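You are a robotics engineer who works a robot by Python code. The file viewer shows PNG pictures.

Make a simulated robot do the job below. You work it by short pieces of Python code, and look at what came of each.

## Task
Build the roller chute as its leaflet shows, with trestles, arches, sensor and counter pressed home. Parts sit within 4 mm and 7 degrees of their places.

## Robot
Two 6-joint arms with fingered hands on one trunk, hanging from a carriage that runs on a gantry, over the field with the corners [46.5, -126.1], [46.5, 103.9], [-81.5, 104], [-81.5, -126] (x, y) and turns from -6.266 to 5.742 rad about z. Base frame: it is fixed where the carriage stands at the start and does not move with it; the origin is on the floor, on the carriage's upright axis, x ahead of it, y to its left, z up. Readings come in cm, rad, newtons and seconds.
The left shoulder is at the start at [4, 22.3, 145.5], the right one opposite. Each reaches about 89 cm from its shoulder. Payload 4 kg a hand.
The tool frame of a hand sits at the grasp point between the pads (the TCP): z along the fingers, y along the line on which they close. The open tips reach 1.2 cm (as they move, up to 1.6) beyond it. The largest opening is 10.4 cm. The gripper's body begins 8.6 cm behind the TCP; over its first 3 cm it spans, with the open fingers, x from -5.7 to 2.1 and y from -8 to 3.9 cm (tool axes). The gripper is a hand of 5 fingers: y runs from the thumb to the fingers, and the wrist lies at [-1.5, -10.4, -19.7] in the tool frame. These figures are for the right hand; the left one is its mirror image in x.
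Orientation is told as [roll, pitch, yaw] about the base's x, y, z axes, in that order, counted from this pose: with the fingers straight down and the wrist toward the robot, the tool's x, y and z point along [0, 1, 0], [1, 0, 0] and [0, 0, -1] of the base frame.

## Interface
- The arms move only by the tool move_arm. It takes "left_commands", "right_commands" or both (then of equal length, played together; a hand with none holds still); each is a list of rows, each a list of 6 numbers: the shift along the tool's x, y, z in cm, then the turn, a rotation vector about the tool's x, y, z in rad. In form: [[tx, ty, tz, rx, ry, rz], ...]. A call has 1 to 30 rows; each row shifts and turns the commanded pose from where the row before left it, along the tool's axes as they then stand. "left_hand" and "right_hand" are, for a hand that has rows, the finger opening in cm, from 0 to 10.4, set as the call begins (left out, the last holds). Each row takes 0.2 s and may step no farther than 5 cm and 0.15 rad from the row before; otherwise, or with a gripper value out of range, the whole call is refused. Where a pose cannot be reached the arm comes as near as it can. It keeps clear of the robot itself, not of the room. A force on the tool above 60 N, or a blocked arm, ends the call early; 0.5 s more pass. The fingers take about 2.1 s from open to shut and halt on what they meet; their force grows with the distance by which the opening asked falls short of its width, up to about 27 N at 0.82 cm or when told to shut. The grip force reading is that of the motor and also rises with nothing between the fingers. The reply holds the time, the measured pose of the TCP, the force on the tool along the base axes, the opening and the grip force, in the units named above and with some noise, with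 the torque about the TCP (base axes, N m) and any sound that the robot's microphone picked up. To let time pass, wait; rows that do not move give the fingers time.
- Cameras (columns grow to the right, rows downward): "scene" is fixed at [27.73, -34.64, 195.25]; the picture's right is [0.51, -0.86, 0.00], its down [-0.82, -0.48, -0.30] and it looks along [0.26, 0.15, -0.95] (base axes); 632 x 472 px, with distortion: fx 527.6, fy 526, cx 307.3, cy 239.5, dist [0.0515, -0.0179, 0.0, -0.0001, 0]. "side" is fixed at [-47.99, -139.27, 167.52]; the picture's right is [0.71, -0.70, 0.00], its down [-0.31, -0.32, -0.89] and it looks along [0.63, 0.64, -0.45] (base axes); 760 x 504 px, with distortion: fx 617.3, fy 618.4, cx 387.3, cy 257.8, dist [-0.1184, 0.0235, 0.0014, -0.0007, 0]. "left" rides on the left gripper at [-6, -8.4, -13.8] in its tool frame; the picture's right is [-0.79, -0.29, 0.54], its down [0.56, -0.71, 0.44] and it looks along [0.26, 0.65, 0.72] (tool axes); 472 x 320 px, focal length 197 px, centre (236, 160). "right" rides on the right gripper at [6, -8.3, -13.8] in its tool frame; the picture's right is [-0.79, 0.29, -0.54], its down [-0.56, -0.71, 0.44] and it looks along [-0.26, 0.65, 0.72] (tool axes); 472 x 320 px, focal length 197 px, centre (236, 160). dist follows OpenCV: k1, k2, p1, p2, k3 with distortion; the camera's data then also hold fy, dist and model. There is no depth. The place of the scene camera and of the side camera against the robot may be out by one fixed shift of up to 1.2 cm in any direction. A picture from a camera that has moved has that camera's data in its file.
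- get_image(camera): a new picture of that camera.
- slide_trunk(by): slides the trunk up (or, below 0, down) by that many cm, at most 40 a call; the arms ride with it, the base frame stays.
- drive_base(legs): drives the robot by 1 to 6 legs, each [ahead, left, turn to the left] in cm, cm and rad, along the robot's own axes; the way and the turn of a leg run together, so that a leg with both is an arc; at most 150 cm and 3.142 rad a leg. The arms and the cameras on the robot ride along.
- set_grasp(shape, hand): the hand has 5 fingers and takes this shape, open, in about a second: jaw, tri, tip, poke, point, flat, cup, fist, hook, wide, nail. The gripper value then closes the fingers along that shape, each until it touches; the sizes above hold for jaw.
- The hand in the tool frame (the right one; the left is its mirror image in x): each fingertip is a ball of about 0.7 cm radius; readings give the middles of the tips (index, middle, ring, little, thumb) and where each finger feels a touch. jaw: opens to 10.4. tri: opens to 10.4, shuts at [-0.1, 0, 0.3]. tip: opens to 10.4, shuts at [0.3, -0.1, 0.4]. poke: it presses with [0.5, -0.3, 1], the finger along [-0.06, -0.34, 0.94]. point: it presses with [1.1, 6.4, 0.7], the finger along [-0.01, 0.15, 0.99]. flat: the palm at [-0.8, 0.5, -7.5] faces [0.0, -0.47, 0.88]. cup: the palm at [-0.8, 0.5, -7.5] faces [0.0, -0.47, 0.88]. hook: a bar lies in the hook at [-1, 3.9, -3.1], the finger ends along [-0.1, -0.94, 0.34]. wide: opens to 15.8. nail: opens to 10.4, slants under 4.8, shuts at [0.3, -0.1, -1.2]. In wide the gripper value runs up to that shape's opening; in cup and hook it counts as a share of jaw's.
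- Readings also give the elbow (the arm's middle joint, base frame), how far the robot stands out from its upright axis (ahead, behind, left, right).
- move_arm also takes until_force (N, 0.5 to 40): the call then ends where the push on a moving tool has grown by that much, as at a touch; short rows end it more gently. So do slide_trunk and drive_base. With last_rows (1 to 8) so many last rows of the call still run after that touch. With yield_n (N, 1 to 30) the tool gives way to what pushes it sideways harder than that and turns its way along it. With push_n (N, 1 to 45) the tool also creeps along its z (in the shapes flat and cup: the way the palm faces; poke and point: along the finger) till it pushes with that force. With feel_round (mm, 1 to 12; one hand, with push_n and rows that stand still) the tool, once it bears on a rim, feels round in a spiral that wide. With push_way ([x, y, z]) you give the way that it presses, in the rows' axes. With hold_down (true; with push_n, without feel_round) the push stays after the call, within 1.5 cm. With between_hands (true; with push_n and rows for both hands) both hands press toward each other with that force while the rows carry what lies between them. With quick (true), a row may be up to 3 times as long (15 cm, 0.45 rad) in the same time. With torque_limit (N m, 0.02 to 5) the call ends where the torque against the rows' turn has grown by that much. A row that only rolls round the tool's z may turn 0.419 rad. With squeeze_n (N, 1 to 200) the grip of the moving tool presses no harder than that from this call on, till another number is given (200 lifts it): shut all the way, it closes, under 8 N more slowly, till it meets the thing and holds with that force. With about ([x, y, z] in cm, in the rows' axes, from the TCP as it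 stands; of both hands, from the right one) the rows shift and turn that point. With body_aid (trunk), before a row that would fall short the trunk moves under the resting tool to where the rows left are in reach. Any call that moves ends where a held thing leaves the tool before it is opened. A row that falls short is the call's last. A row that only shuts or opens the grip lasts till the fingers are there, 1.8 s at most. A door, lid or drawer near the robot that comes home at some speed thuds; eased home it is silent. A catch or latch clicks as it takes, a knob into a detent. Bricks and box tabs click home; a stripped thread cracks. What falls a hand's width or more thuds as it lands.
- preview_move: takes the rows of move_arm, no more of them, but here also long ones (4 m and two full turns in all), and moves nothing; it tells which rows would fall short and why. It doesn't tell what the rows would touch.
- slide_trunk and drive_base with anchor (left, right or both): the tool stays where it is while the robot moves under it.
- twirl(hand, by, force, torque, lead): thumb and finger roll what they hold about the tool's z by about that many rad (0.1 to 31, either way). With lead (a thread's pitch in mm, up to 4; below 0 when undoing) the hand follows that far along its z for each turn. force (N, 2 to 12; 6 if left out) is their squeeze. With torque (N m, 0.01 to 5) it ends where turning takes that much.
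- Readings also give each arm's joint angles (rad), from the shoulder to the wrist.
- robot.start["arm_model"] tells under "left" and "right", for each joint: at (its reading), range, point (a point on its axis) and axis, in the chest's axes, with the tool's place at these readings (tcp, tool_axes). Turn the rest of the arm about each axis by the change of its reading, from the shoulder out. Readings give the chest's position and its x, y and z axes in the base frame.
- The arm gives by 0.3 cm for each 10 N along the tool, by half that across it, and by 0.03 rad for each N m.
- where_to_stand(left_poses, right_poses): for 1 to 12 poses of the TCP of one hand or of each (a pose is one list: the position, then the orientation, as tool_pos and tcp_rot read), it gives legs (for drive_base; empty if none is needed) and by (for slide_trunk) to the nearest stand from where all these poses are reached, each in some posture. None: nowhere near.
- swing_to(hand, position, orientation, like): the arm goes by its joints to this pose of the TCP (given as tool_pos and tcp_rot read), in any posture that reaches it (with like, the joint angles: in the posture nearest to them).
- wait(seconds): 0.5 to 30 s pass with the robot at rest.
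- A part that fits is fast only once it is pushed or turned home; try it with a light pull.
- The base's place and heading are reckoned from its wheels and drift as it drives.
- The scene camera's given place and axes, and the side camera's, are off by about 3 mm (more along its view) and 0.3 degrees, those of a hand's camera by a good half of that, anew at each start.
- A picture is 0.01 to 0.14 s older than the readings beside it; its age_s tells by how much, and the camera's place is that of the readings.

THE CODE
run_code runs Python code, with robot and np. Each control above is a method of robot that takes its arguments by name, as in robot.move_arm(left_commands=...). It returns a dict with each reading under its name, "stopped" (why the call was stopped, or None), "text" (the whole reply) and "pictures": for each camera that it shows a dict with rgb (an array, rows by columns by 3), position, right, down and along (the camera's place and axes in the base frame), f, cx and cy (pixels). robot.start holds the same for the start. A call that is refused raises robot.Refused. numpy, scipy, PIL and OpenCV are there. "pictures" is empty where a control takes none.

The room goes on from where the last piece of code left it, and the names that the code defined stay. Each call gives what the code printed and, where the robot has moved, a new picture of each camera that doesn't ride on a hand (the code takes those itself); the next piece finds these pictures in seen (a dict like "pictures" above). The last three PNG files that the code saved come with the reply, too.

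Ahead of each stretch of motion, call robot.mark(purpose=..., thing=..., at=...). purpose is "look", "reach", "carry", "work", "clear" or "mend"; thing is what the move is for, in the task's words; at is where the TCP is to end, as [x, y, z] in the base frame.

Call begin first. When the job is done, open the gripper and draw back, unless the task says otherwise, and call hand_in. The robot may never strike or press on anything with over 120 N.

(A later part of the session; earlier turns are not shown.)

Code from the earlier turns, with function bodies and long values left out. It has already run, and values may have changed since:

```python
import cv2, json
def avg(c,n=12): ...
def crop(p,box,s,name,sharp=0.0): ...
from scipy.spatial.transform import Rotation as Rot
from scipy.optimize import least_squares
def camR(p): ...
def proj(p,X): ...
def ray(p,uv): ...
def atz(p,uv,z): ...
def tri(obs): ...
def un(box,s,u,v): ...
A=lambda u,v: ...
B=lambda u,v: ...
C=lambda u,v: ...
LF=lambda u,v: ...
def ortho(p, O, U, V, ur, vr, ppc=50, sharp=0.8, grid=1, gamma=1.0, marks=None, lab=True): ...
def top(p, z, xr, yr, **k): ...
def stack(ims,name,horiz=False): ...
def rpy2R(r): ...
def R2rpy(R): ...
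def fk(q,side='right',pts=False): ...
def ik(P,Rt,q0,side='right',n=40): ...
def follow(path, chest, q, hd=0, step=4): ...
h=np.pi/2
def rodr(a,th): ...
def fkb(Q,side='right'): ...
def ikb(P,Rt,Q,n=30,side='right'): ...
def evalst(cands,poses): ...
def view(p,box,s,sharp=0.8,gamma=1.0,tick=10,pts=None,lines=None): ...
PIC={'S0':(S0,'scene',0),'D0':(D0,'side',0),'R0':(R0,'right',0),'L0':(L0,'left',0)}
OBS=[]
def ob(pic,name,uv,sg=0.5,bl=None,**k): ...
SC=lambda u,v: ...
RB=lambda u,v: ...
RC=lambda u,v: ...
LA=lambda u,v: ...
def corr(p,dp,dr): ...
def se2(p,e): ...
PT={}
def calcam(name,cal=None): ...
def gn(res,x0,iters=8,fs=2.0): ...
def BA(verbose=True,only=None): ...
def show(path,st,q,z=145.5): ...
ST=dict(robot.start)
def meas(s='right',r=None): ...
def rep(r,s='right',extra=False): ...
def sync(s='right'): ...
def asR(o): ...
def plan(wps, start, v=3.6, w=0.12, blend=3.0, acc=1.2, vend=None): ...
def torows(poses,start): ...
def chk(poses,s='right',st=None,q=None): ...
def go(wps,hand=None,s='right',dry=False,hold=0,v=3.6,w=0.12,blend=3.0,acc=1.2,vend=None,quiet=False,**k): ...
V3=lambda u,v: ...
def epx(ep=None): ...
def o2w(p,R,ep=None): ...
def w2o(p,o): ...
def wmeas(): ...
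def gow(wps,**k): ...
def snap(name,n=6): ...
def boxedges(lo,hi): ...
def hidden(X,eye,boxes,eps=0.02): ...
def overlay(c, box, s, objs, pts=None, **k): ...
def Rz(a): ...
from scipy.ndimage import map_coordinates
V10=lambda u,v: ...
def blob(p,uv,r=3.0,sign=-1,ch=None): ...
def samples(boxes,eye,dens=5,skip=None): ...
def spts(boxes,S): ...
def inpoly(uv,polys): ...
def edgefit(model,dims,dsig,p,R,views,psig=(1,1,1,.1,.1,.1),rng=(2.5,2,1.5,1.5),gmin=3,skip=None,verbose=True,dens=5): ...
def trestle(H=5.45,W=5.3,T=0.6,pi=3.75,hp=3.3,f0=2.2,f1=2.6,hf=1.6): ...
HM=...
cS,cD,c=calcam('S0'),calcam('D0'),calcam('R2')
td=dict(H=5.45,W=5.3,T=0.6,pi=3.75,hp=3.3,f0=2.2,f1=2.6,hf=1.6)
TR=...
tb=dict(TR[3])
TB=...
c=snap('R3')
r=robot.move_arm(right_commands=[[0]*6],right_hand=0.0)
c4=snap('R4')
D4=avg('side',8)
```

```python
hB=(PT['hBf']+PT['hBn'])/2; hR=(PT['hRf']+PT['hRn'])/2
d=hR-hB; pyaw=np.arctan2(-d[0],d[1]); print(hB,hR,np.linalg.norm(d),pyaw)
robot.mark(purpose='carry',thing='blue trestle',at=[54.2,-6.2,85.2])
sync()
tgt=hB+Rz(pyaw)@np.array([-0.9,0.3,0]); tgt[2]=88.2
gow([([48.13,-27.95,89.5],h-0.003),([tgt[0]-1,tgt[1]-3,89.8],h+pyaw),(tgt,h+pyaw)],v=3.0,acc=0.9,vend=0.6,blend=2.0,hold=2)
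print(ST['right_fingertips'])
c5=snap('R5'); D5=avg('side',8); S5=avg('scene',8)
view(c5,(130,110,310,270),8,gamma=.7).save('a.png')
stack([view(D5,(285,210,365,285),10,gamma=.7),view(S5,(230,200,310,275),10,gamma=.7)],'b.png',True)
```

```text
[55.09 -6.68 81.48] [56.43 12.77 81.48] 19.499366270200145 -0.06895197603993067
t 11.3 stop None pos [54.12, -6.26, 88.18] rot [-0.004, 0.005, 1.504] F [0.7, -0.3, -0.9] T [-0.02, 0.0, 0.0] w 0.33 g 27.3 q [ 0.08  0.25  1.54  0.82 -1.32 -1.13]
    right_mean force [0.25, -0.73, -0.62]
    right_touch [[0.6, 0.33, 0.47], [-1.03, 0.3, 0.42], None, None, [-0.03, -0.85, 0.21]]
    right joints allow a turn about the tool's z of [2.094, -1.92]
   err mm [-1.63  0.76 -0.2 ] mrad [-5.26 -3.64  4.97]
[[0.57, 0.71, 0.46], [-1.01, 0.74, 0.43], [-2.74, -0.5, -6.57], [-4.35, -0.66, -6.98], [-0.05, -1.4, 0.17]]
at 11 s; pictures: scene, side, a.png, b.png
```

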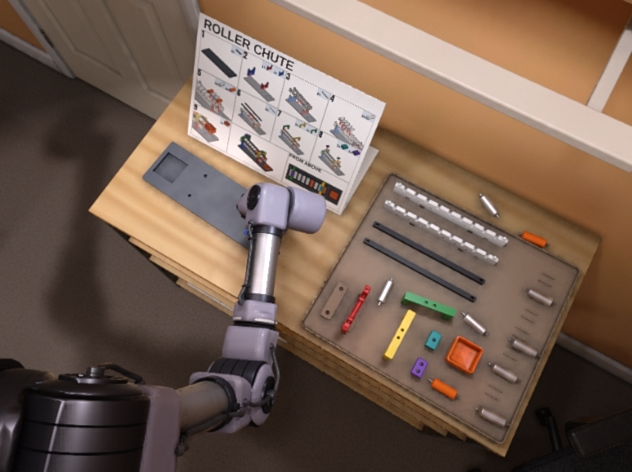

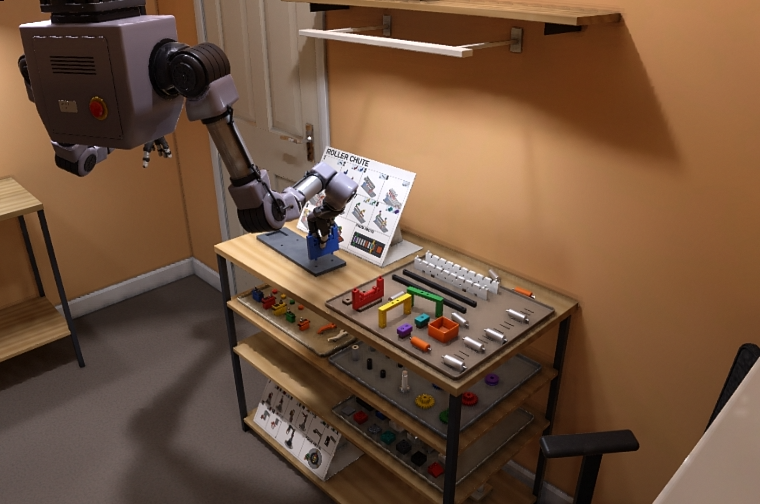

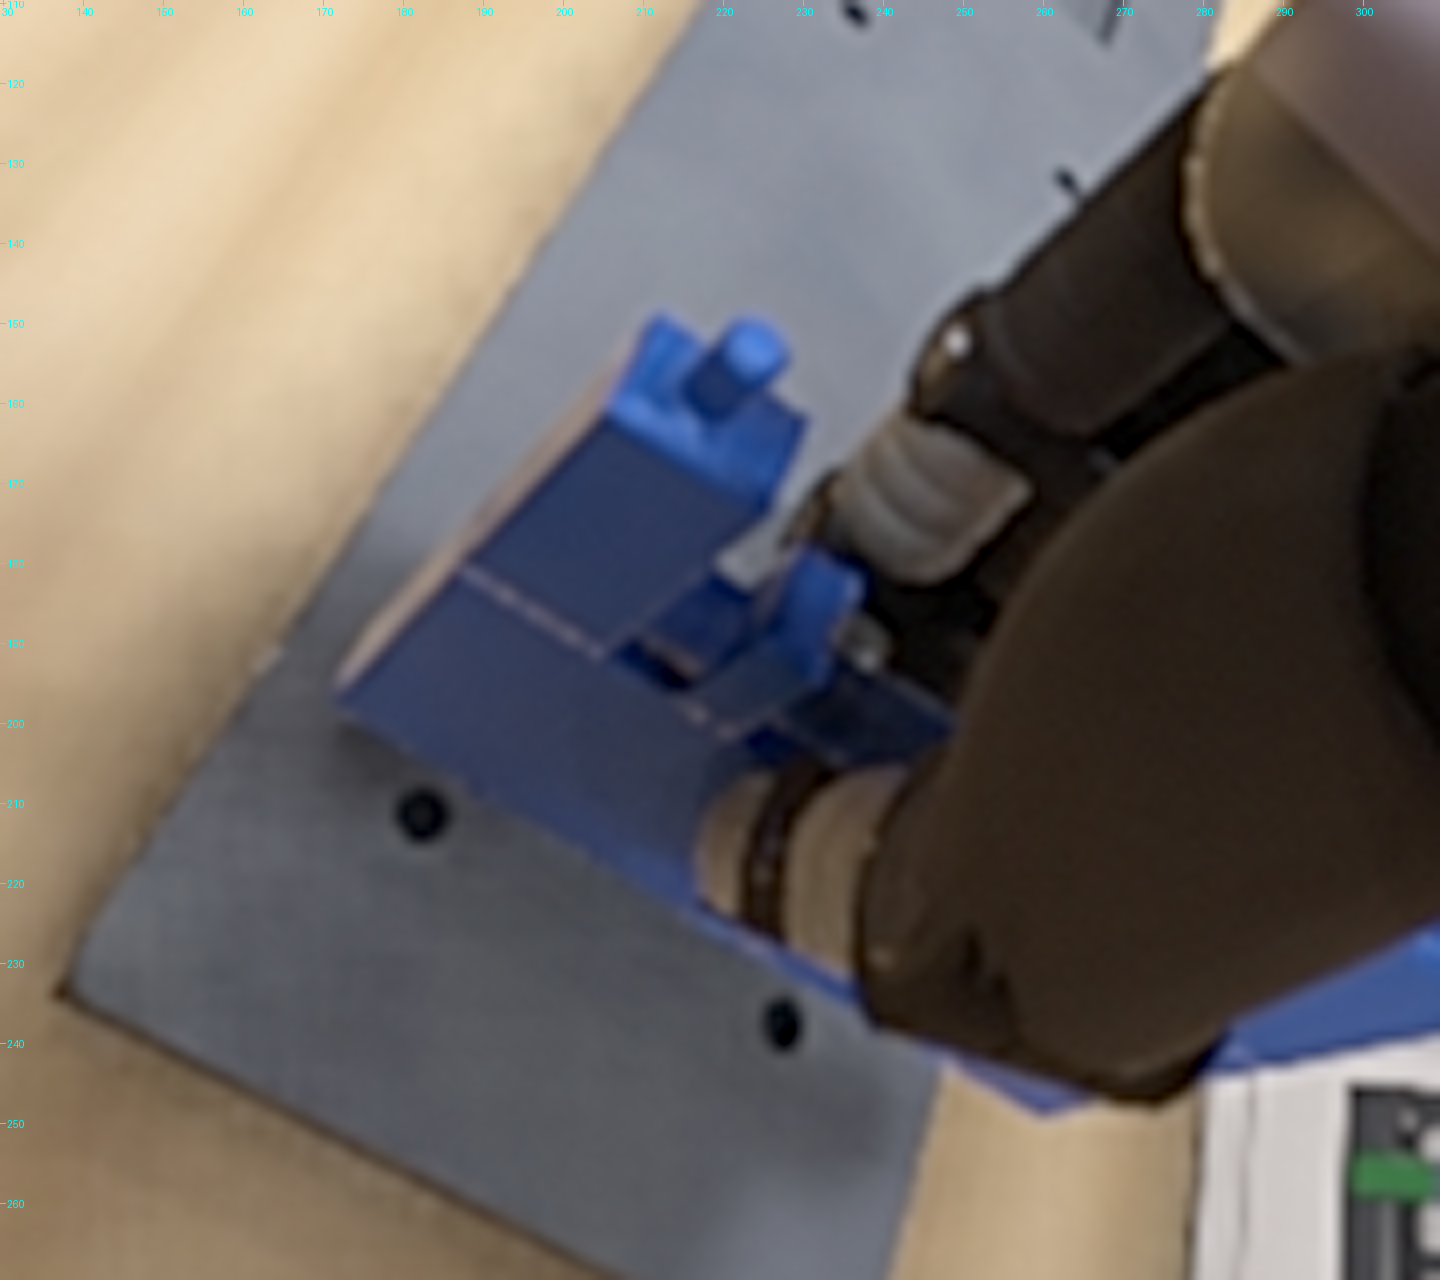

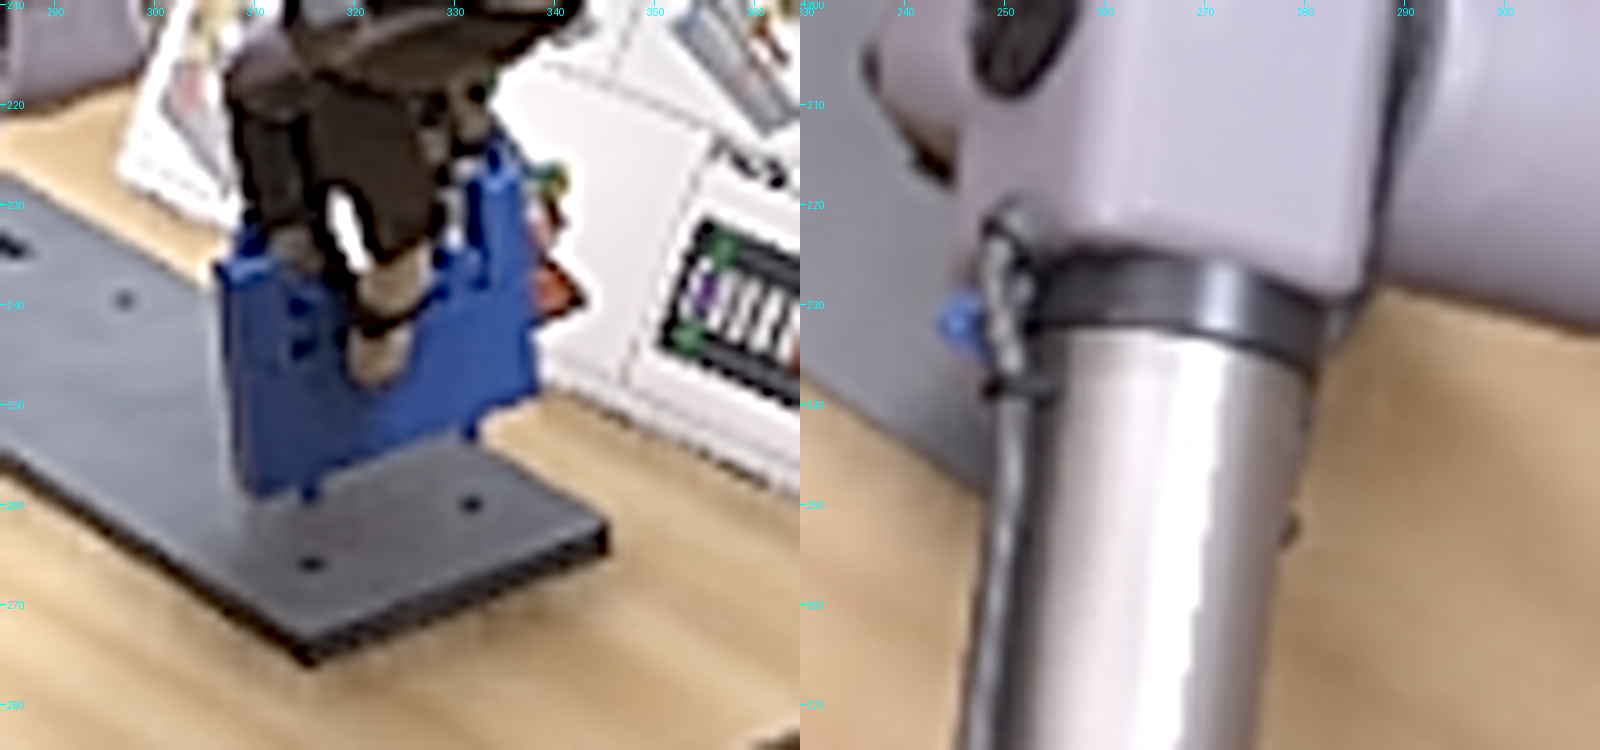

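```python
def autoob(pic,names,r=3.0,sg=0.15):
    c=calcam(pic)
    for n in names:
        uv=proj(c,PT[n])[0]; rr=r if r else float(np.clip(c['f']/np.linalg.norm(PT[n]-c['position'])*0.55,2.5,6))
        u2=blob(PIC[pic][0],uv,rr); print(pic,n,'pred',uv,'d',u2-uv)
        if np.linalg.norm(u2-uv)<3.5: ob(pic,n,u2,sg)
autoob('R5',['hBn','hBf','hRn'],None); autoob('R3',['hBn'],None)
BA(only=['hBn','hBf','hRn','hRf'])
_samples=samples
def samples(boxes,eye,dens=5,skip=None):
    S=_samples(boxes,eye,dens,[s for s in (skip or []) if np.isscalar(s)])
    return [s for s in S if not(skip and (s[0],s[1]) in skip)]
TSK=[3,4,5,6,7,(0,1),(0,3)]
def fixcam(p,kind):
    PIC['tmp']=(p,kind,0); c=calcam('tmp'); del PIC['tmp']; return c
HMc=[[(214,210),(222,203),(240,203),(250,185),(238,183),(228,176),(240,150),(275,118),(290,100),(472,100),(472,320),(400,320),(330,235),(312,222),(283,240),(275,250),(236,240),(214,224)]]
HM3=[[(209,215),(232,213),(245,200),(238,177),(225,172),(235,150),(250,130),(290,100),(472,100),(472,320),(400,320),(330,235),(300,236),(275,261),(235,252),(212,238)]]
cS,cD=calcam('S0'),calcam('D0')
td=dict(H=5.4,W=5.3,T=0.56,pi=3.75,hp=3.3,f0=2.2,f1=2.65,hf=1.55)
TR=edgefit(trestle,td,dict(H=.2,W=.2,T=.1,pi=.2),np.array([49.0,-33.05,81.45]),Rz(0),[(calcam('R2'),HM),(calcam('R3'),HM3),(cS,None),(cD,None)],psig=(1,1,1,.001,.001,.02),skip=TSK,rng=(1.5,1.5,1.2))
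tb=dict(TR[3]); tb['H']+=1.95
TB=edgefit(trestle,tb,dict(H=.2),np.array([49.03,-28.0,81.45]),Rz(0),[(calcam('R2'),HM),(calcam('R3'),HM3),(cS,None),(cD,[[(351,287),(383,275),(384,300),(355,312)]])],psig=(1,1,1,.001,.001,.02),skip=TSK,rng=(1.5,1.5,1.2))
tb=TB[3]
def carry(obj,pic_from,pic_to):
    p0,R0_=o2w(*PIC[pic_from][0]['tool'],PIC[pic_from][2]); p1,R1_=o2w(*PIC[pic_to][0]['tool'],PIC[pic_to][2])
    return p1+R1_@R0_.T@(obj[1]-p0),R1_@R0_.T@obj[2]
p,R=carry(TB,'R3','R5'); c5=calcam('R5'); cD5=fixcam(D5,'side')
DM=[[(305,210),(345,210),(338,222),(331,224),(330,240),(325,250),(318,250),(311,236),(307,232)]]
T5=edgefit(trestle,tb,{},p,R,[(c5,HMc),(cD5,DM)],skip=TSK,rng=(2.5,2,1.5,1.2))
T5b=edgefit(trestle,tb,{},p,R,[(c5,HMc)],skip=TSK,rng=(2.5,2,1.5,1.2))
print('carried',p,Rot.from_matrix(R).as_euler('xyz'))
pegs=lambda T,z=-0.8:np.array([[-3,0,z],[3,0,z]])@T[2].T+T[1]
print(pegs(T5),pegs(T5b),PT['hBn'],PT['hBf'])
overlay(c5,(160,135,340,265),8,[T5[:3]],gamma=.7).save('a.png')
stack([overlay(cD5,(295,215,355,280),14,[T5[:3]],gamma=.7,pts=proj(cD5,np.r_[pegs(T5),[PT['hBn'],PT['hBf']]])),overlay(calcam('R3'),(130,135,270,270),6,[TB[:3],TR[:3]],gamma=.7)],'b.png',True)
```

```text
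R5 hBn pred [183.21 211.55] d [-0.67 -0.54]
R5 hBf pred [228.37 237.75] d [-1.25 -0.06]
R5 hRn pred [237.24 111.31] d [-0.8  -0.11]
R3 hBn pred [276.96 114.95] d [-0.53 -0.08]
shift [-0.2082, 0.0607, -0.1827] sd [0.3196, 0.301, 0.327]
scene [-0.0299, -0.0478, 0.3518, -0.0015, 0.0049, -0.0015] sd [0.2206, 0.2308, 0.3179, 0.0027, 0.0024, 0.0017]
side [-0.0235, -0.0019, -0.3907, 0.0043, 0.0003, -0.0004] sd [0.2225, 0.2291, 0.3687, 0.0017, 0.0017, 0.002]
right [0.0847, 0.08, -0.1317, -0.0001, 0.0032, -0.0012] sd [0.0983, 0.0918, 0.1246, 0.0016, 0.0016, 0.0014]
left [0.0407, 0.0973, -0.026, 0.0013, -0.001, -0.0014] sd [0.1369, 0.1269, 0.1764, 0.0036, 0.0035, 0.0028]
ep1 [-0.0654, 0.0664, 0.0025] sd [0.0783, 0.0824, 0.0016]
hBf [58.04 -6.89 81.4 ] sd [0.09 0.09 0.17] S0(0.1,0.1) D0(0.1,0.1) R0(0.0,-0.0) R1(-0.0,0.0) R5(0.1,-0.1)
hBn [52.04 -6.45 81.4 ] sd [0.09 0.09 0.17] S0(-0.0,-0.1) D0(-0.0,-0.0) R0(-0.1,-0.0) R1(-0.0,-0.1) R5(-0.2,0.1) R3(0.0,0.0)
hRf [59.37 12.59 81.4 ] sd [0.12 0.12 0.17] S0(-0.0,-0.0) D0(-0.1,0.1) R1(0.0,0.0)
hRn [53.38 13.   81.4 ] sd [0.11 0.12 0.17] S0(-0.0,0.0) D0(-0.0,-0.0) R1(-0.0,0.1) R2(-0.0,-0.1) R5(0.1,-0.0)
cost 52.0 dof 110
p [ 48.99 -33.02  81.49] rpy [0.0013, 0.0002, 0.0085] sd [0.012, 0.006, 0.029, 0.001, 0.001, 0.001] {'H': 5.397, 'W': 5.274, 'T': 0.562, 'pi': 3.643} n [192, 219, 247, 200] cost 521
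p [ 49.01 -27.95  81.22] rpy [0.0, -0.0006, 0.0001] sd [0.006, 0.009, 0.032, 0.001, 0.001, 0.001] {'H': 7.594} n [170, 140, 259, 190] cost 303
p [55.18 -6.74 84.51] rpy [-0.0178, -0.0428, -0.0692] sd [0.012, 0.014, 0.023, 0.002, 0.002, 0.002] {} n [113, 196] cost 112
p [55.29 -5.89 83.71] rpy [0.0079, -0.0414, -0.0559] sd [0.017, 0.038, 0.031, 0.005, 0.003, 0.003] {} n [62] cost 42
carried [54.92 -6.33 84.19] [-0.   -0.01 -0.06]
[[52.23 -6.55 83.58]
 [58.21 -6.96 83.84]] [[52.33 -5.71 82.78]
 [58.32 -6.05 83.03]] [52.04 -6.45 81.4 ] [58.04 -6.89 81.4 ]
at 11 s; pictures: a.png, b.png
```

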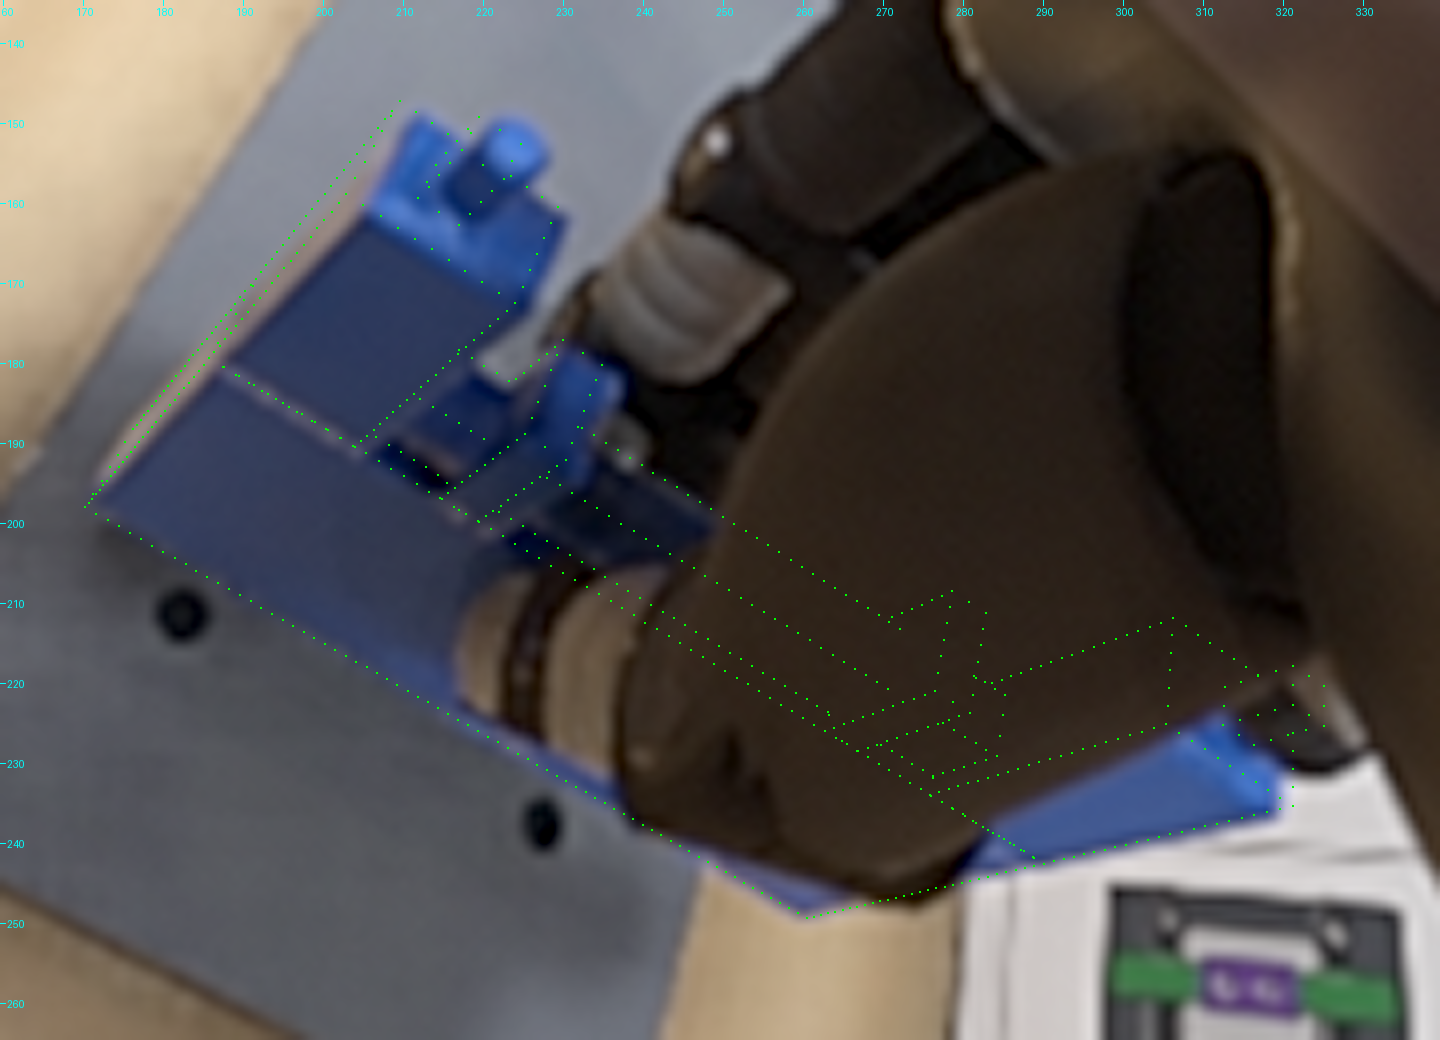

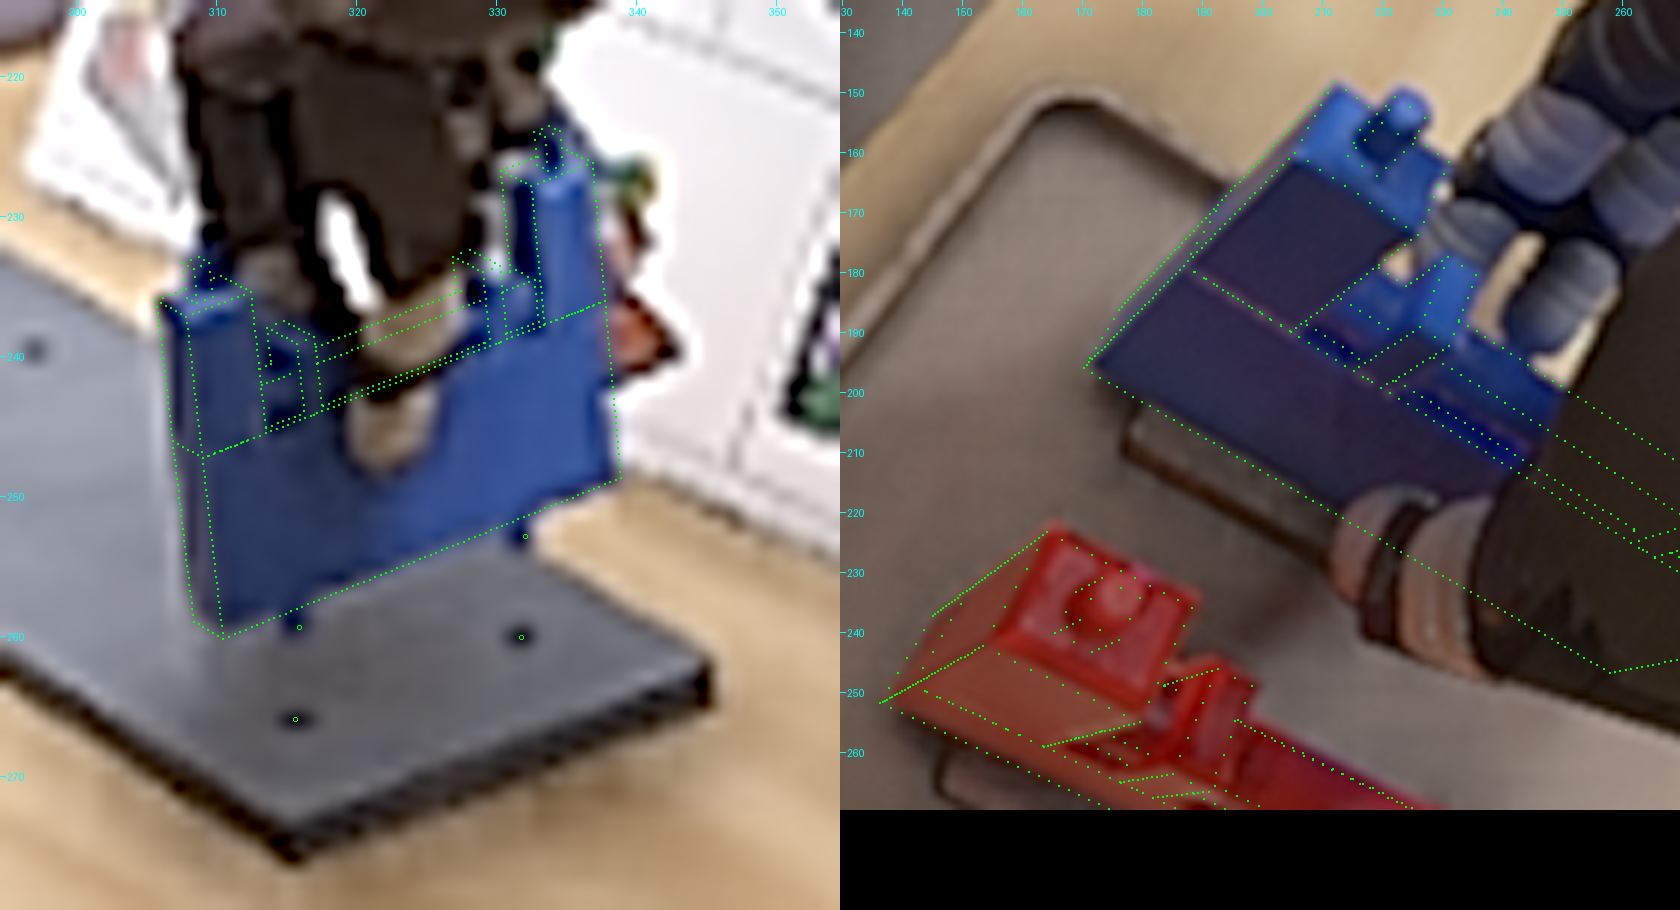

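```python
stack([view(calcam('R3'),(160,135,340,260),8,gamma=.6),view(c5,(160,135,340,260),8,gamma=.6)],'a.png')
stack([view(cD5,(300,215,345,270),20,gamma=.7,sharp=.3),view(cD,(332,258,377,313),20,gamma=.7,sharp=.3)],'b.png',True)
```

```text
at 11 s; pictures: a.png, b.png
```

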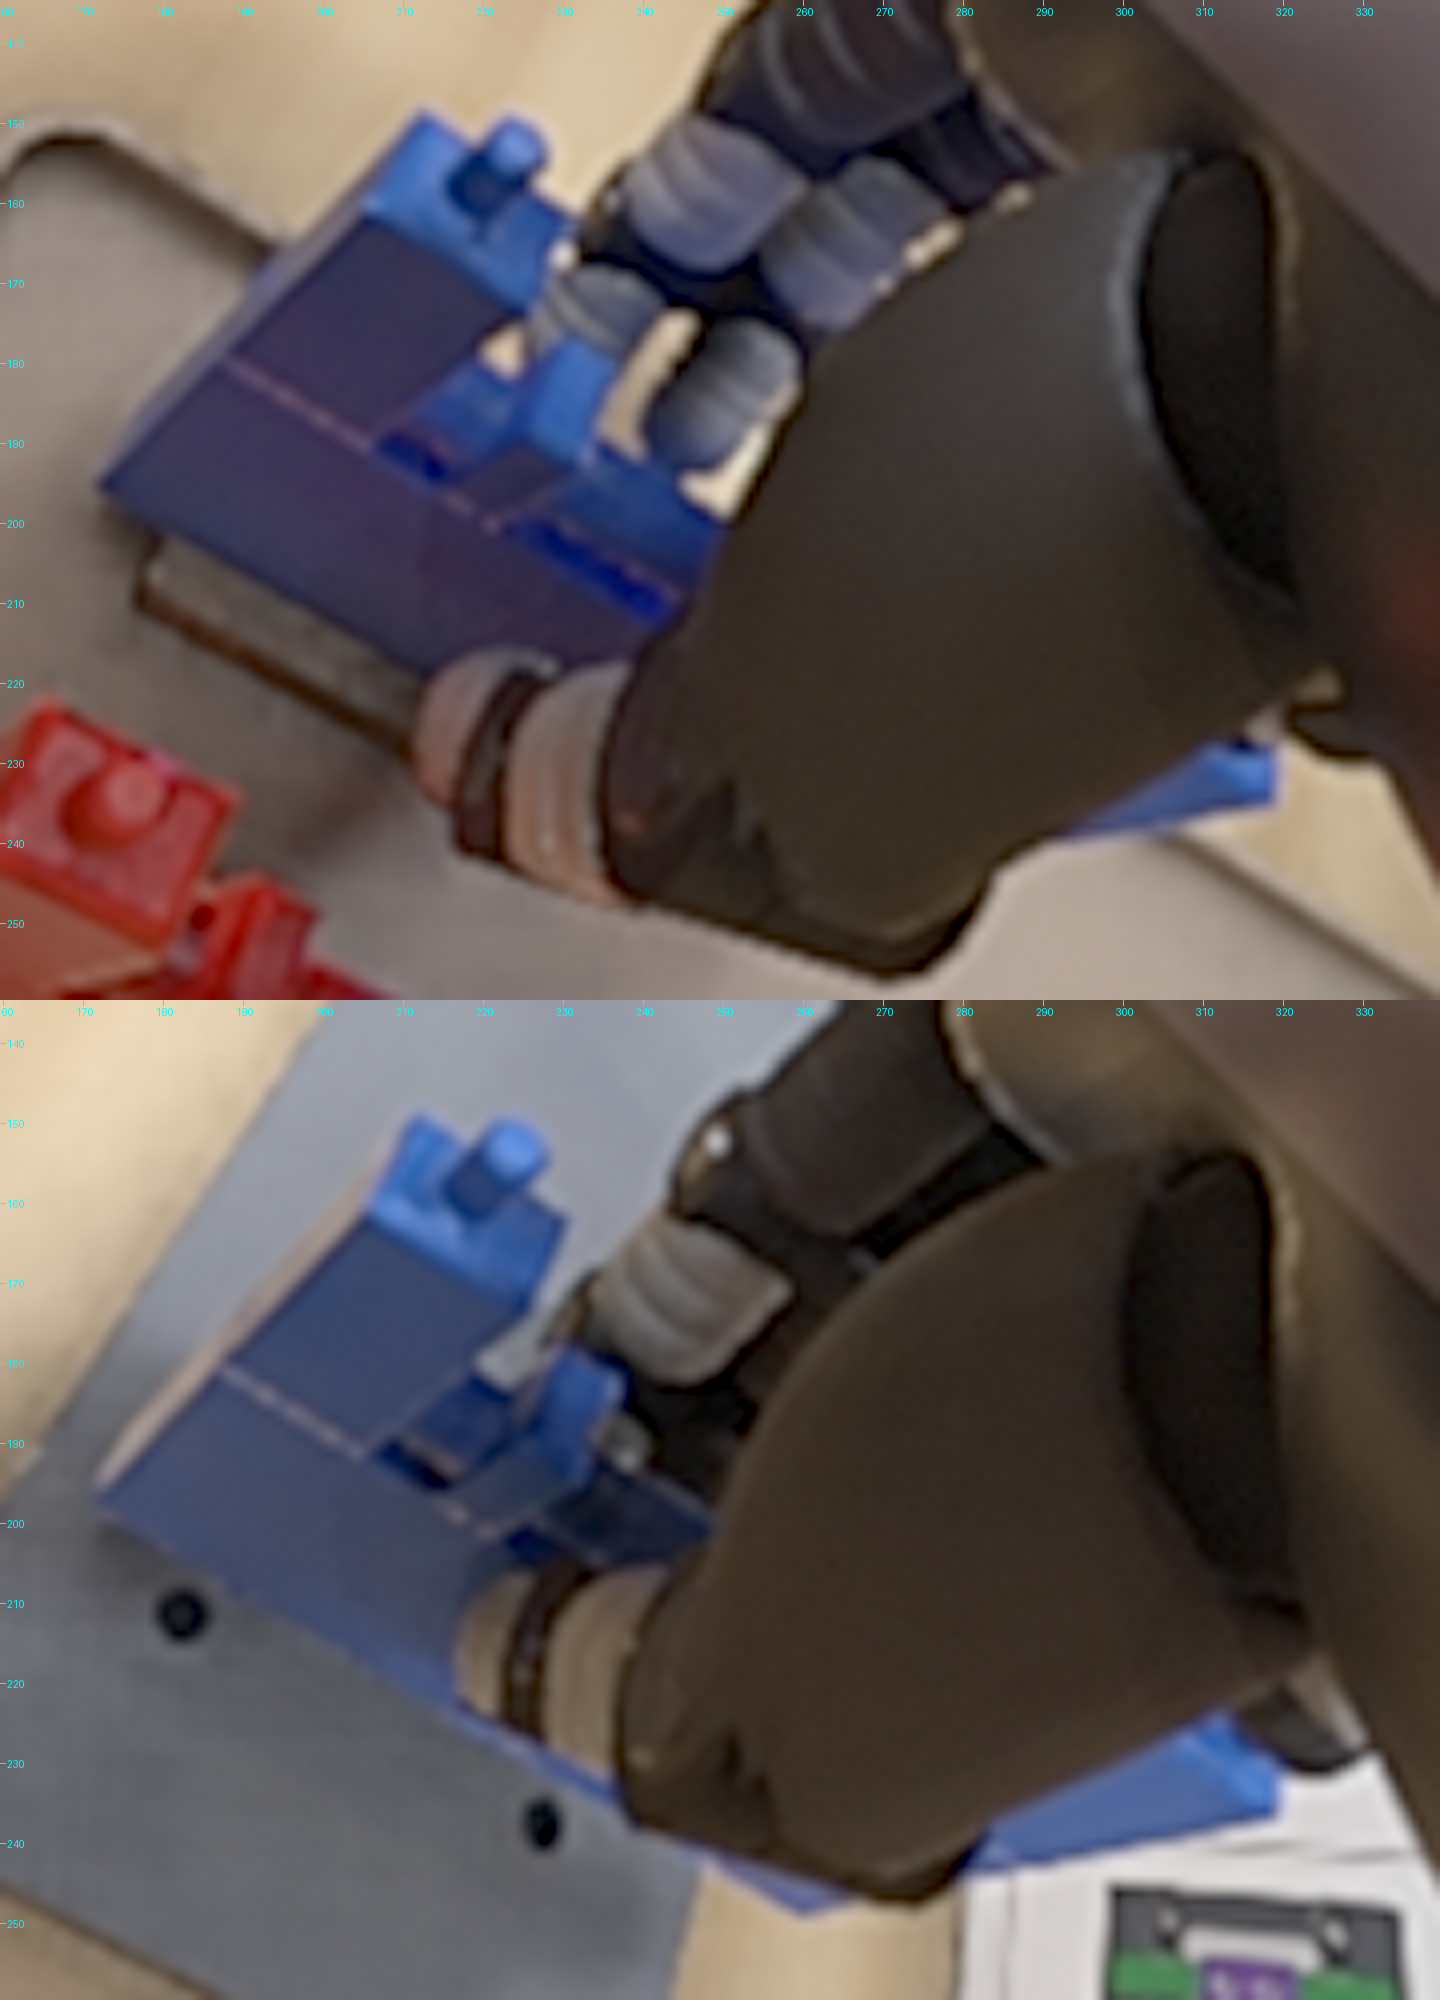

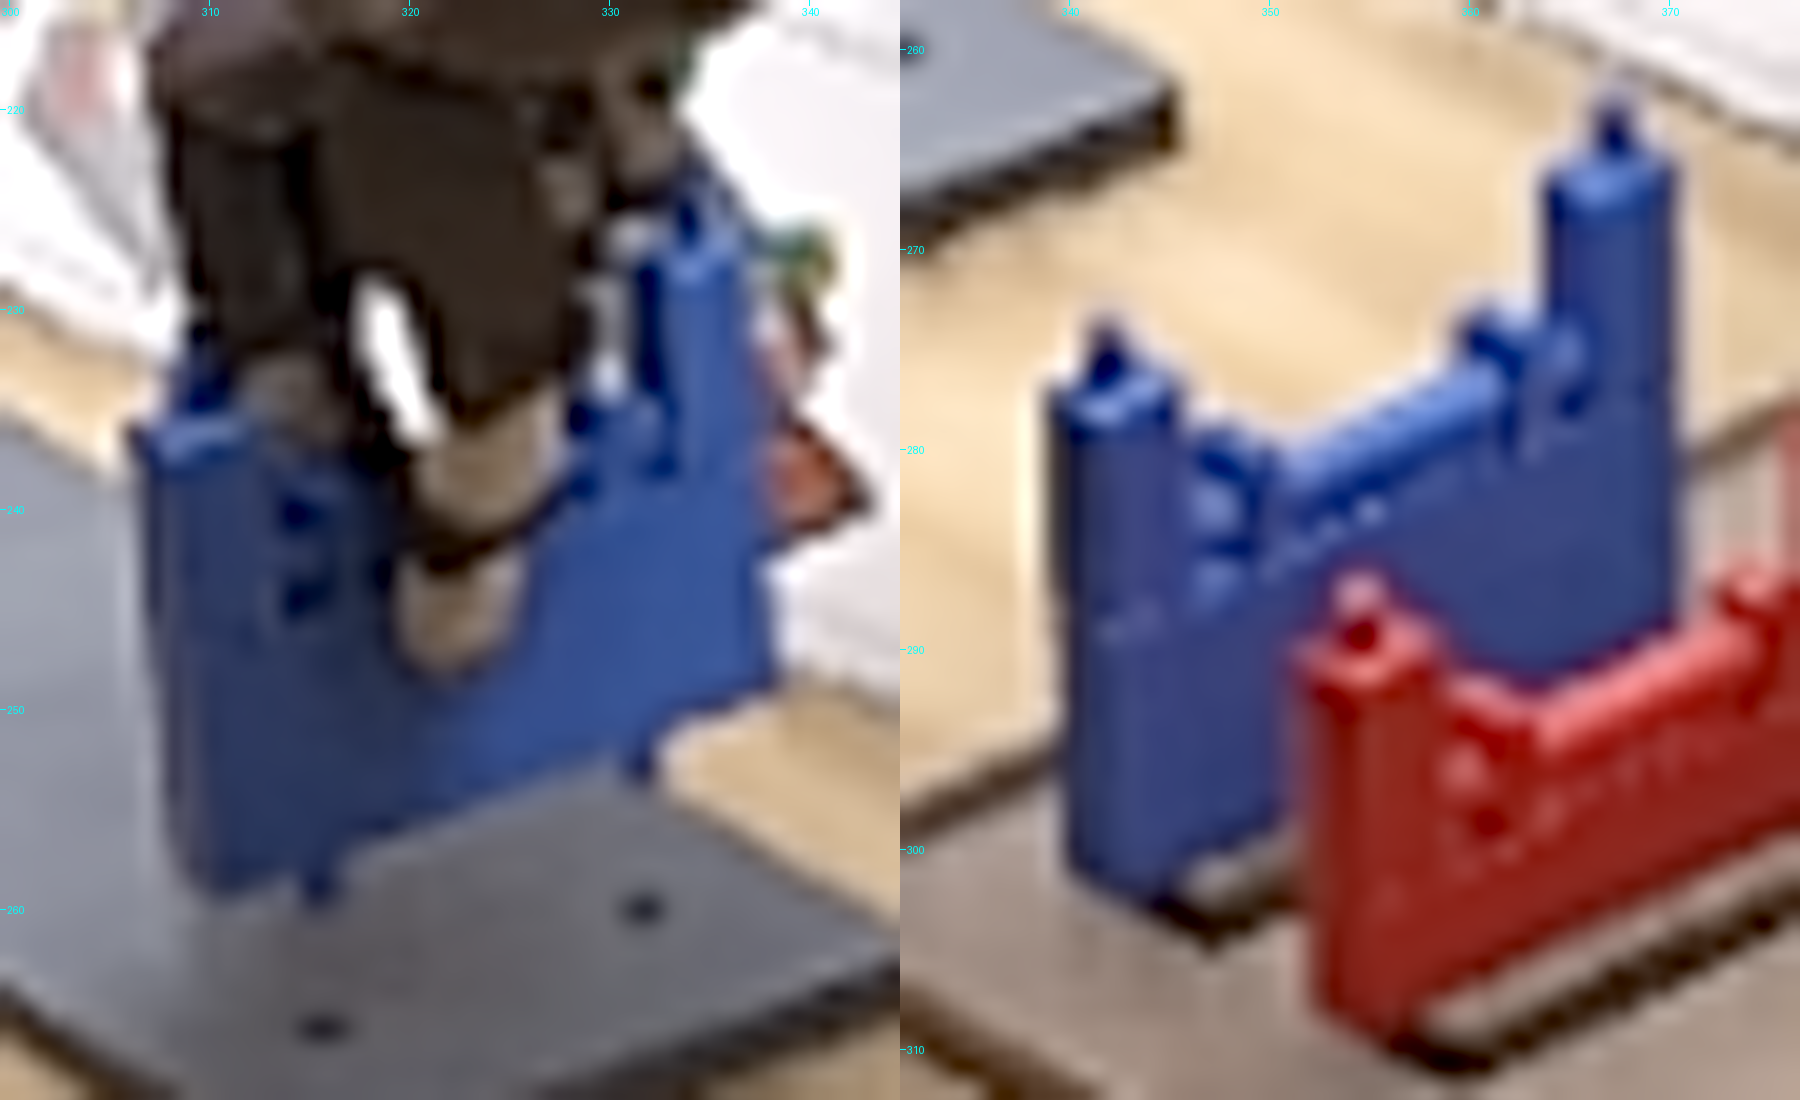

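```python
def tkp(d,blue=True):
    H=d['H']+(d['dH'] if blue else 0);W=d['W'];T=d['T'];pi=d['pi'];px=d['px']
    return dict(pegN=[-px,0,H+d['ph']],pegF=[px,0,H+d['ph']],BL=[-W,T,H],FL=[-W,-T,H],FR=[-pi,-T,H],BR=[-pi,T,H],FLb=[-W,-T,0],FRb=[W,-T,0],fFR=[W,-T,H],fFL=[pi,-T,H],fBL=[pi,T,H],
       seam=[-W,-T,H-d['hp']],cN=[-px,0,H],cF=[px,0,H],bN=[-3,0,-d['bl']],bF=[3,0,-d['bl']])
def kpfit(kpf,dims,dsig,poses,obs,extra=None,verbose=True):
    # poses: name->(p,R,sigma6); obs: (pose name, kp-arg, camera, key, uv, sigma)
    dk=list(dsig); pk=list(poses); sg=np.r_[[dsig[k] for k in dk],np.concatenate([poses[k][2] for k in pk])]
    def un_(x):
        v=x*sg; d=dict(dims); d.update({k:dims[k]+v[i] for i,k in enumerate(dk)}); v=v[len(dk):].reshape(-1,6)
        return d,{k:(poses[k][0]+v[i,:3],poses[k][1]@Rot.from_rotvec(v[i,3:]).as_matrix()) for i,k in enumerate(pk)}
    def errs(d,P): return [proj(c,P[n][1]@np.array(kpf(d,a)[k])+P[n][0])[0]-uv for n,a,c,k,uv,s in obs]
    def res(x):
        d,P=un_(x); r=[x]+[e/o[5] for e,o in zip(errs(d,P),obs)]
        if extra: r.append(extra(d,P))
        return np.concatenate(r)
    s=gn(res,np.zeros(len(sg)),8); d,P=un_(s.x); sd=np.sqrt(np.diag(np.linalg.inv(s.jac.T@s.jac)))*sg
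    if verbose:
        if dk: print({k:(round(float(d[k]),2),round(float(sd[i]),2)) for i,k in enumerate(dk)})
        for i,k in enumerate(pk): print(k,P[k][0],np.round(Rot.from_matrix(P[k][1]).as_euler('xyz'),4).tolist(),'sd',np.round(sd[len(dk)+6*i:][:6],3).tolist())
        print(' '.join('%s/%s(%.1f,%.1f)'%(o[0],o[3],*e) for e,o in zip(errs(d,P),obs)),'cost',round(s.cost,1))
    return d,P
def kobs(n,a,c,box,s,d,sg,off=(0,0)): return [(n,a,c,k,un(box,s,u-off[0],v-off[1]),sg) for k,(u,v) in d.items()]
c2,c3,c5=calcam('R2'),calcam('R3'),calcam('R5')
O0=kobs('B0',1,c3,(160,135),8,dict(pegN=(515,145),BL=(421,108),FL=(362,210),FR=(527,314),BR=(578,215),FLb=(93,487),fFR=(1281,803),seam=(218,357)),.35)
O0+=kobs('B0',1,c2,(120,170),10,dict(pegN=(707,162),BL=(634,120),FL=(565,218),FR=(722,310),BR=(779,208),FLb=(373,428),FRb=(1110,820)),.35)
O0+=kobs('R0',0,c2,(120,170),10,dict(pegN=(337,765),pegF=(1250,1218),BL=(272,676),FL=(195,812),FR=(372,890),BR=(441,765),fFL=(1108,1243),fBL=(1140,1110),fFR=(1237,1315),FLb=(93,868),FRb=(960,1272)),.35)
O0+=kobs('R0',0,c3,(130,110),5,dict(pegN=(233,621),BL=(178,560),FL=(127,658),FR=(252,716),BR=(302,620),FLb=(43,703)),.45)
O0+=kobs('B0',1,cD,(332,258),20,dict(cN=(212,392),cF=(710,172)),.3)+kobs('R0',0,cD,(332,258),20,dict(cN=(462,648),pegN=(460,592),FLb=(505,1052)),.3)
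O5=kobs('B5',1,c5,(160,135),8,dict(pegN=(514,146),BL=(417,110),FL=(361,213),FR=(526,315),BR=(571,217),FLb=(90,500),FRb=(806,917),fFR=(1282,815),fFL=(1185,737),seam=(215,364)),.35)
O5+=kobs('B5',1,cD5,(300,215),20,dict(bN=(317,893),bF=(640,772)),.15)+kobs('B5',1,cD5,(300,215),20,dict(cN=(195,428),cF=(698,243),FRb=(783,687),FLb=(215,902)),.3)
tp,tR=o2w(*PIC['R5'][0]['tool']); TOUCH=np.array([[0.6,0.33,0.47],[-1.03,0.3,0.42],[-0.03,-0.85,0.21]])@tR.T+tp
def ex(d,P):
    y=((TOUCH-P['B5'][0])@P['B5'][1])[:,1]
    return np.r_[(y.mean()-0.2)/0.1,(y[0]-y[1])/0.03,(P['B0'][0][2]-P['R0'][0][2])/.02]
TD0=dict(H=5.4,dH=1.95,W=5.3,T=.57,pi=3.72,px=4.55,ph=1.0,hp=3.3,bl=.8)
TD,PP=kpfit(tkp,TD0,dict(H=.3,dH=.1,W=.1,T=.05,pi=.1,px=.1,ph=.2,hp=.2,bl=.3),
  {'B0':(np.array([49.02,-28,81.45]),Rz(0),[1,1,1,.001,.001,.02]),'R0':(np.array([49.0,-33.0,81.45]),Rz(0),[1,1,1,.001,.001,.02]),'B5':(T5[1],Rz(pyaw),[1,1,1,.1,.1,.1])},O0+O5,ex)
print(((TOUCH-PP['B5'][0])@PP['B5'][1]))
print(pegs((0,)+PP['B5']),PT['hBn'],PT['hBf'])
```

```text
{'H': (5.43, 0.05), 'dH': (1.97, 0.04), 'W': (5.26, 0.01), 'T': (0.57, 0.01), 'pi': (3.69, 0.01), 'px': (4.61, 0.02), 'ph': (0.96, 0.02), 'hp': (3.3, 0.04), 'bl': (0.93, 0.05)}
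B0 [ 48.99 -28.    81.51] [0.0003, -0.0008, 0.0083] sd [0.02, 0.025, 0.056, 0.001, 0.001, 0.003]
R0 [ 49.   -33.03  81.5 ] [0.0003, 0.0002, -0.0059] sd [0.02, 0.013, 0.057, 0.001, 0.001, 0.002]
B5 [55.13 -6.7  84.64] [-0.0102, -0.0159, -0.0609] sd [0.028, 0.033, 0.055, 0.004, 0.003, 0.003]
B0/pegN(0.2,0.4) B0/BL(-0.4,0.3) B0/FL(0.6,-0.3) B0/FR(0.1,-0.1) B0/BR(-1.1,-0.2) B0/FLb(-0.6,0.4) B0/fFR(-0.5,0.2) B0/seam(-0.0,0.2) B0/pegN(0.0,0.5) B0/BL(0.0,-0.3) B0/FL(1.1,-0.0) B0/FR(0.7,-0.4) B0/BR(0.1,-0.4) B0/FLb(-0.3,-0.1) B0/FRb(-0.4,-0.3) R0/pegN(0.1,-0.6) R0/pegF(0.9,0.0) R0/BL(0.7,-0.5) R0/FL(0.1,-0.4) R0/FR(0.2,0.4) R0/BR(0.6,-0.9) R0/fFL(-0.6,0.2) R0/fBL(-0.1,-0.2) R0/fFR(0.2,-0.4) R0/FLb(0.2,-0.0) R0/FRb(0.6,0.3) R0/pegN(-0.6,-0.0) R0/BL(0.2,0.4) R0/FL(-0.5,-0.3) R0/FR(-0.5,0.9) R0/BR(-1.5,1.0) R0/FLb(-1.2,0.7) B0/cN(0.2,-0.2) B0/cF(0.5,-0.6) R0/cN(0.4,0.1) R0/pegN(0.4,-0.3) R0/FLb(-1.7,-0.7) B5/pegN(-0.0,0.2) B5/BL(-0.1,0.3) B5/FL(0.4,-0.6) B5/FR(-0.0,-0.0) B5/BR(-0.3,-0.1) B5/FLb(-0.2,-0.1) B5/FRb(-0.2,-0.8) B5/fFR(0.5,0.1) B5/fFL(-2.1,0.2) B5/seam(0.2,-0.0) B5/bN(0.3,0.0) B5/bF(0.2,-0.1) B5/cN(-0.1,-0.4) B5/cF(-0.0,-0.0) B5/FRb(-0.1,-0.2) B5/FLb(0.1,-0.2) cost 141.9
[[-1.66  0.74  3.1 ]
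 [-0.03  0.7   3.13]
 [-1.03 -0.45  3.34]]
[[52.15 -6.53 83.79]
 [58.14 -6.89 83.89]] [52.04 -6.45 81.4 ] [58.04 -6.89 81.4 ]
at 11 s; pictures: none, as the robot has not moved
```

```python
def setheld(P,pic):
    global HELD
    tp,tR=o2w(*PIC[pic][0]['tool'],PIC[pic][2]); HELD=(tR.T@(P[0]-tp),tR.T@P[1])
def toolfor(p,R):
    Rt=R@HELD[1].T; return np.array(p)-Rt@HELD[0],Rt
def heldnow():
    tp,tR=wmeas(); return tp+tR@HELD[0],tR@HELD[1]
def hn(tag=''):
    p,R=heldnow(); print(tag,'held',p,np.round(Rot.from_matrix(R).as_euler('xyz'),4).tolist())
setheld(PP['B5'],'R5'); print(HELD)
hB=(PT['hBf']+PT['hBn'])/2; hR=(PT['hRf']+PT['hRn'])/2; pyaw=-0.070
sync()
gow([toolfor(hB+[0,0,1.35],Rz(pyaw))],v=1.2,acc=0.6,vend=0.4,hold=2); hn()
c6=snap('R6'); D6=avg('side',8); cD6=fixcam(D6,'side')
def trestle2(blue=True):
    d=TD; b=trestle(H=d['H']+(d['dH'] if blue else 0),W=d['W'],T=d['T'],pi=d['pi'],hp=3.3,f0=2.2,f1=2.65,hf=1.55)[:6]
    H=b[1][1][2]
    for x in(-1,1): b+=[([x*d['px']-.2,-.2,H],[x*d['px']+.2,.2,H+d['ph']]),([3*x-.2,-.2,-1.05],[3*x+.2,.2,0])]
    return b
overlay(c6,(160,135,340,265),8,[(trestle2(),)+heldnow()],gamma=.7).save('a.png')
stack([view(cD6,(305,240,345,275),20,gamma=.7,sharp=.3),overlay(cD6,(305,240,345,275),20,[(trestle2(),)+heldnow()],gamma=.7,sharp=.3)],'b.png',True)
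```

```text
(array([-1.1 , -0.42,  3.54]), array([[-1.  ,  0.  ,  0.01],
       [ 0.  ,  1.  ,  0.01],
       [-0.01,  0.01, -1.  ]]))
t 12.4 stop None pos [54.17, -6.27, 86.27] rot [0.008, -0.013, 1.489] F [0.5, -0.3, -0.8] T [0.0, 0.01, 0.01] w 0.24 g 27.3 q [ 0.09  0.25  1.46  0.85 -1.28 -1.17]
    right_mean force [-0.16, 0.14, -0.34]
    right_touch [[0.56, 0.31, 0.46], [-1.02, 0.15, 0.43], None, None, [0.02, -0.8, 0.32]]
    right joints allow a turn about the tool's z of [2.269, -1.92]
   err mm [ 0.82 -0.15 -0.38] mrad [ 7.49 -4.54 -5.98]
 held [55.14 -6.66 82.71] [0.0078, -0.004, -0.076]
at 12 s; pictures: scene, side, a.png, b.png
```

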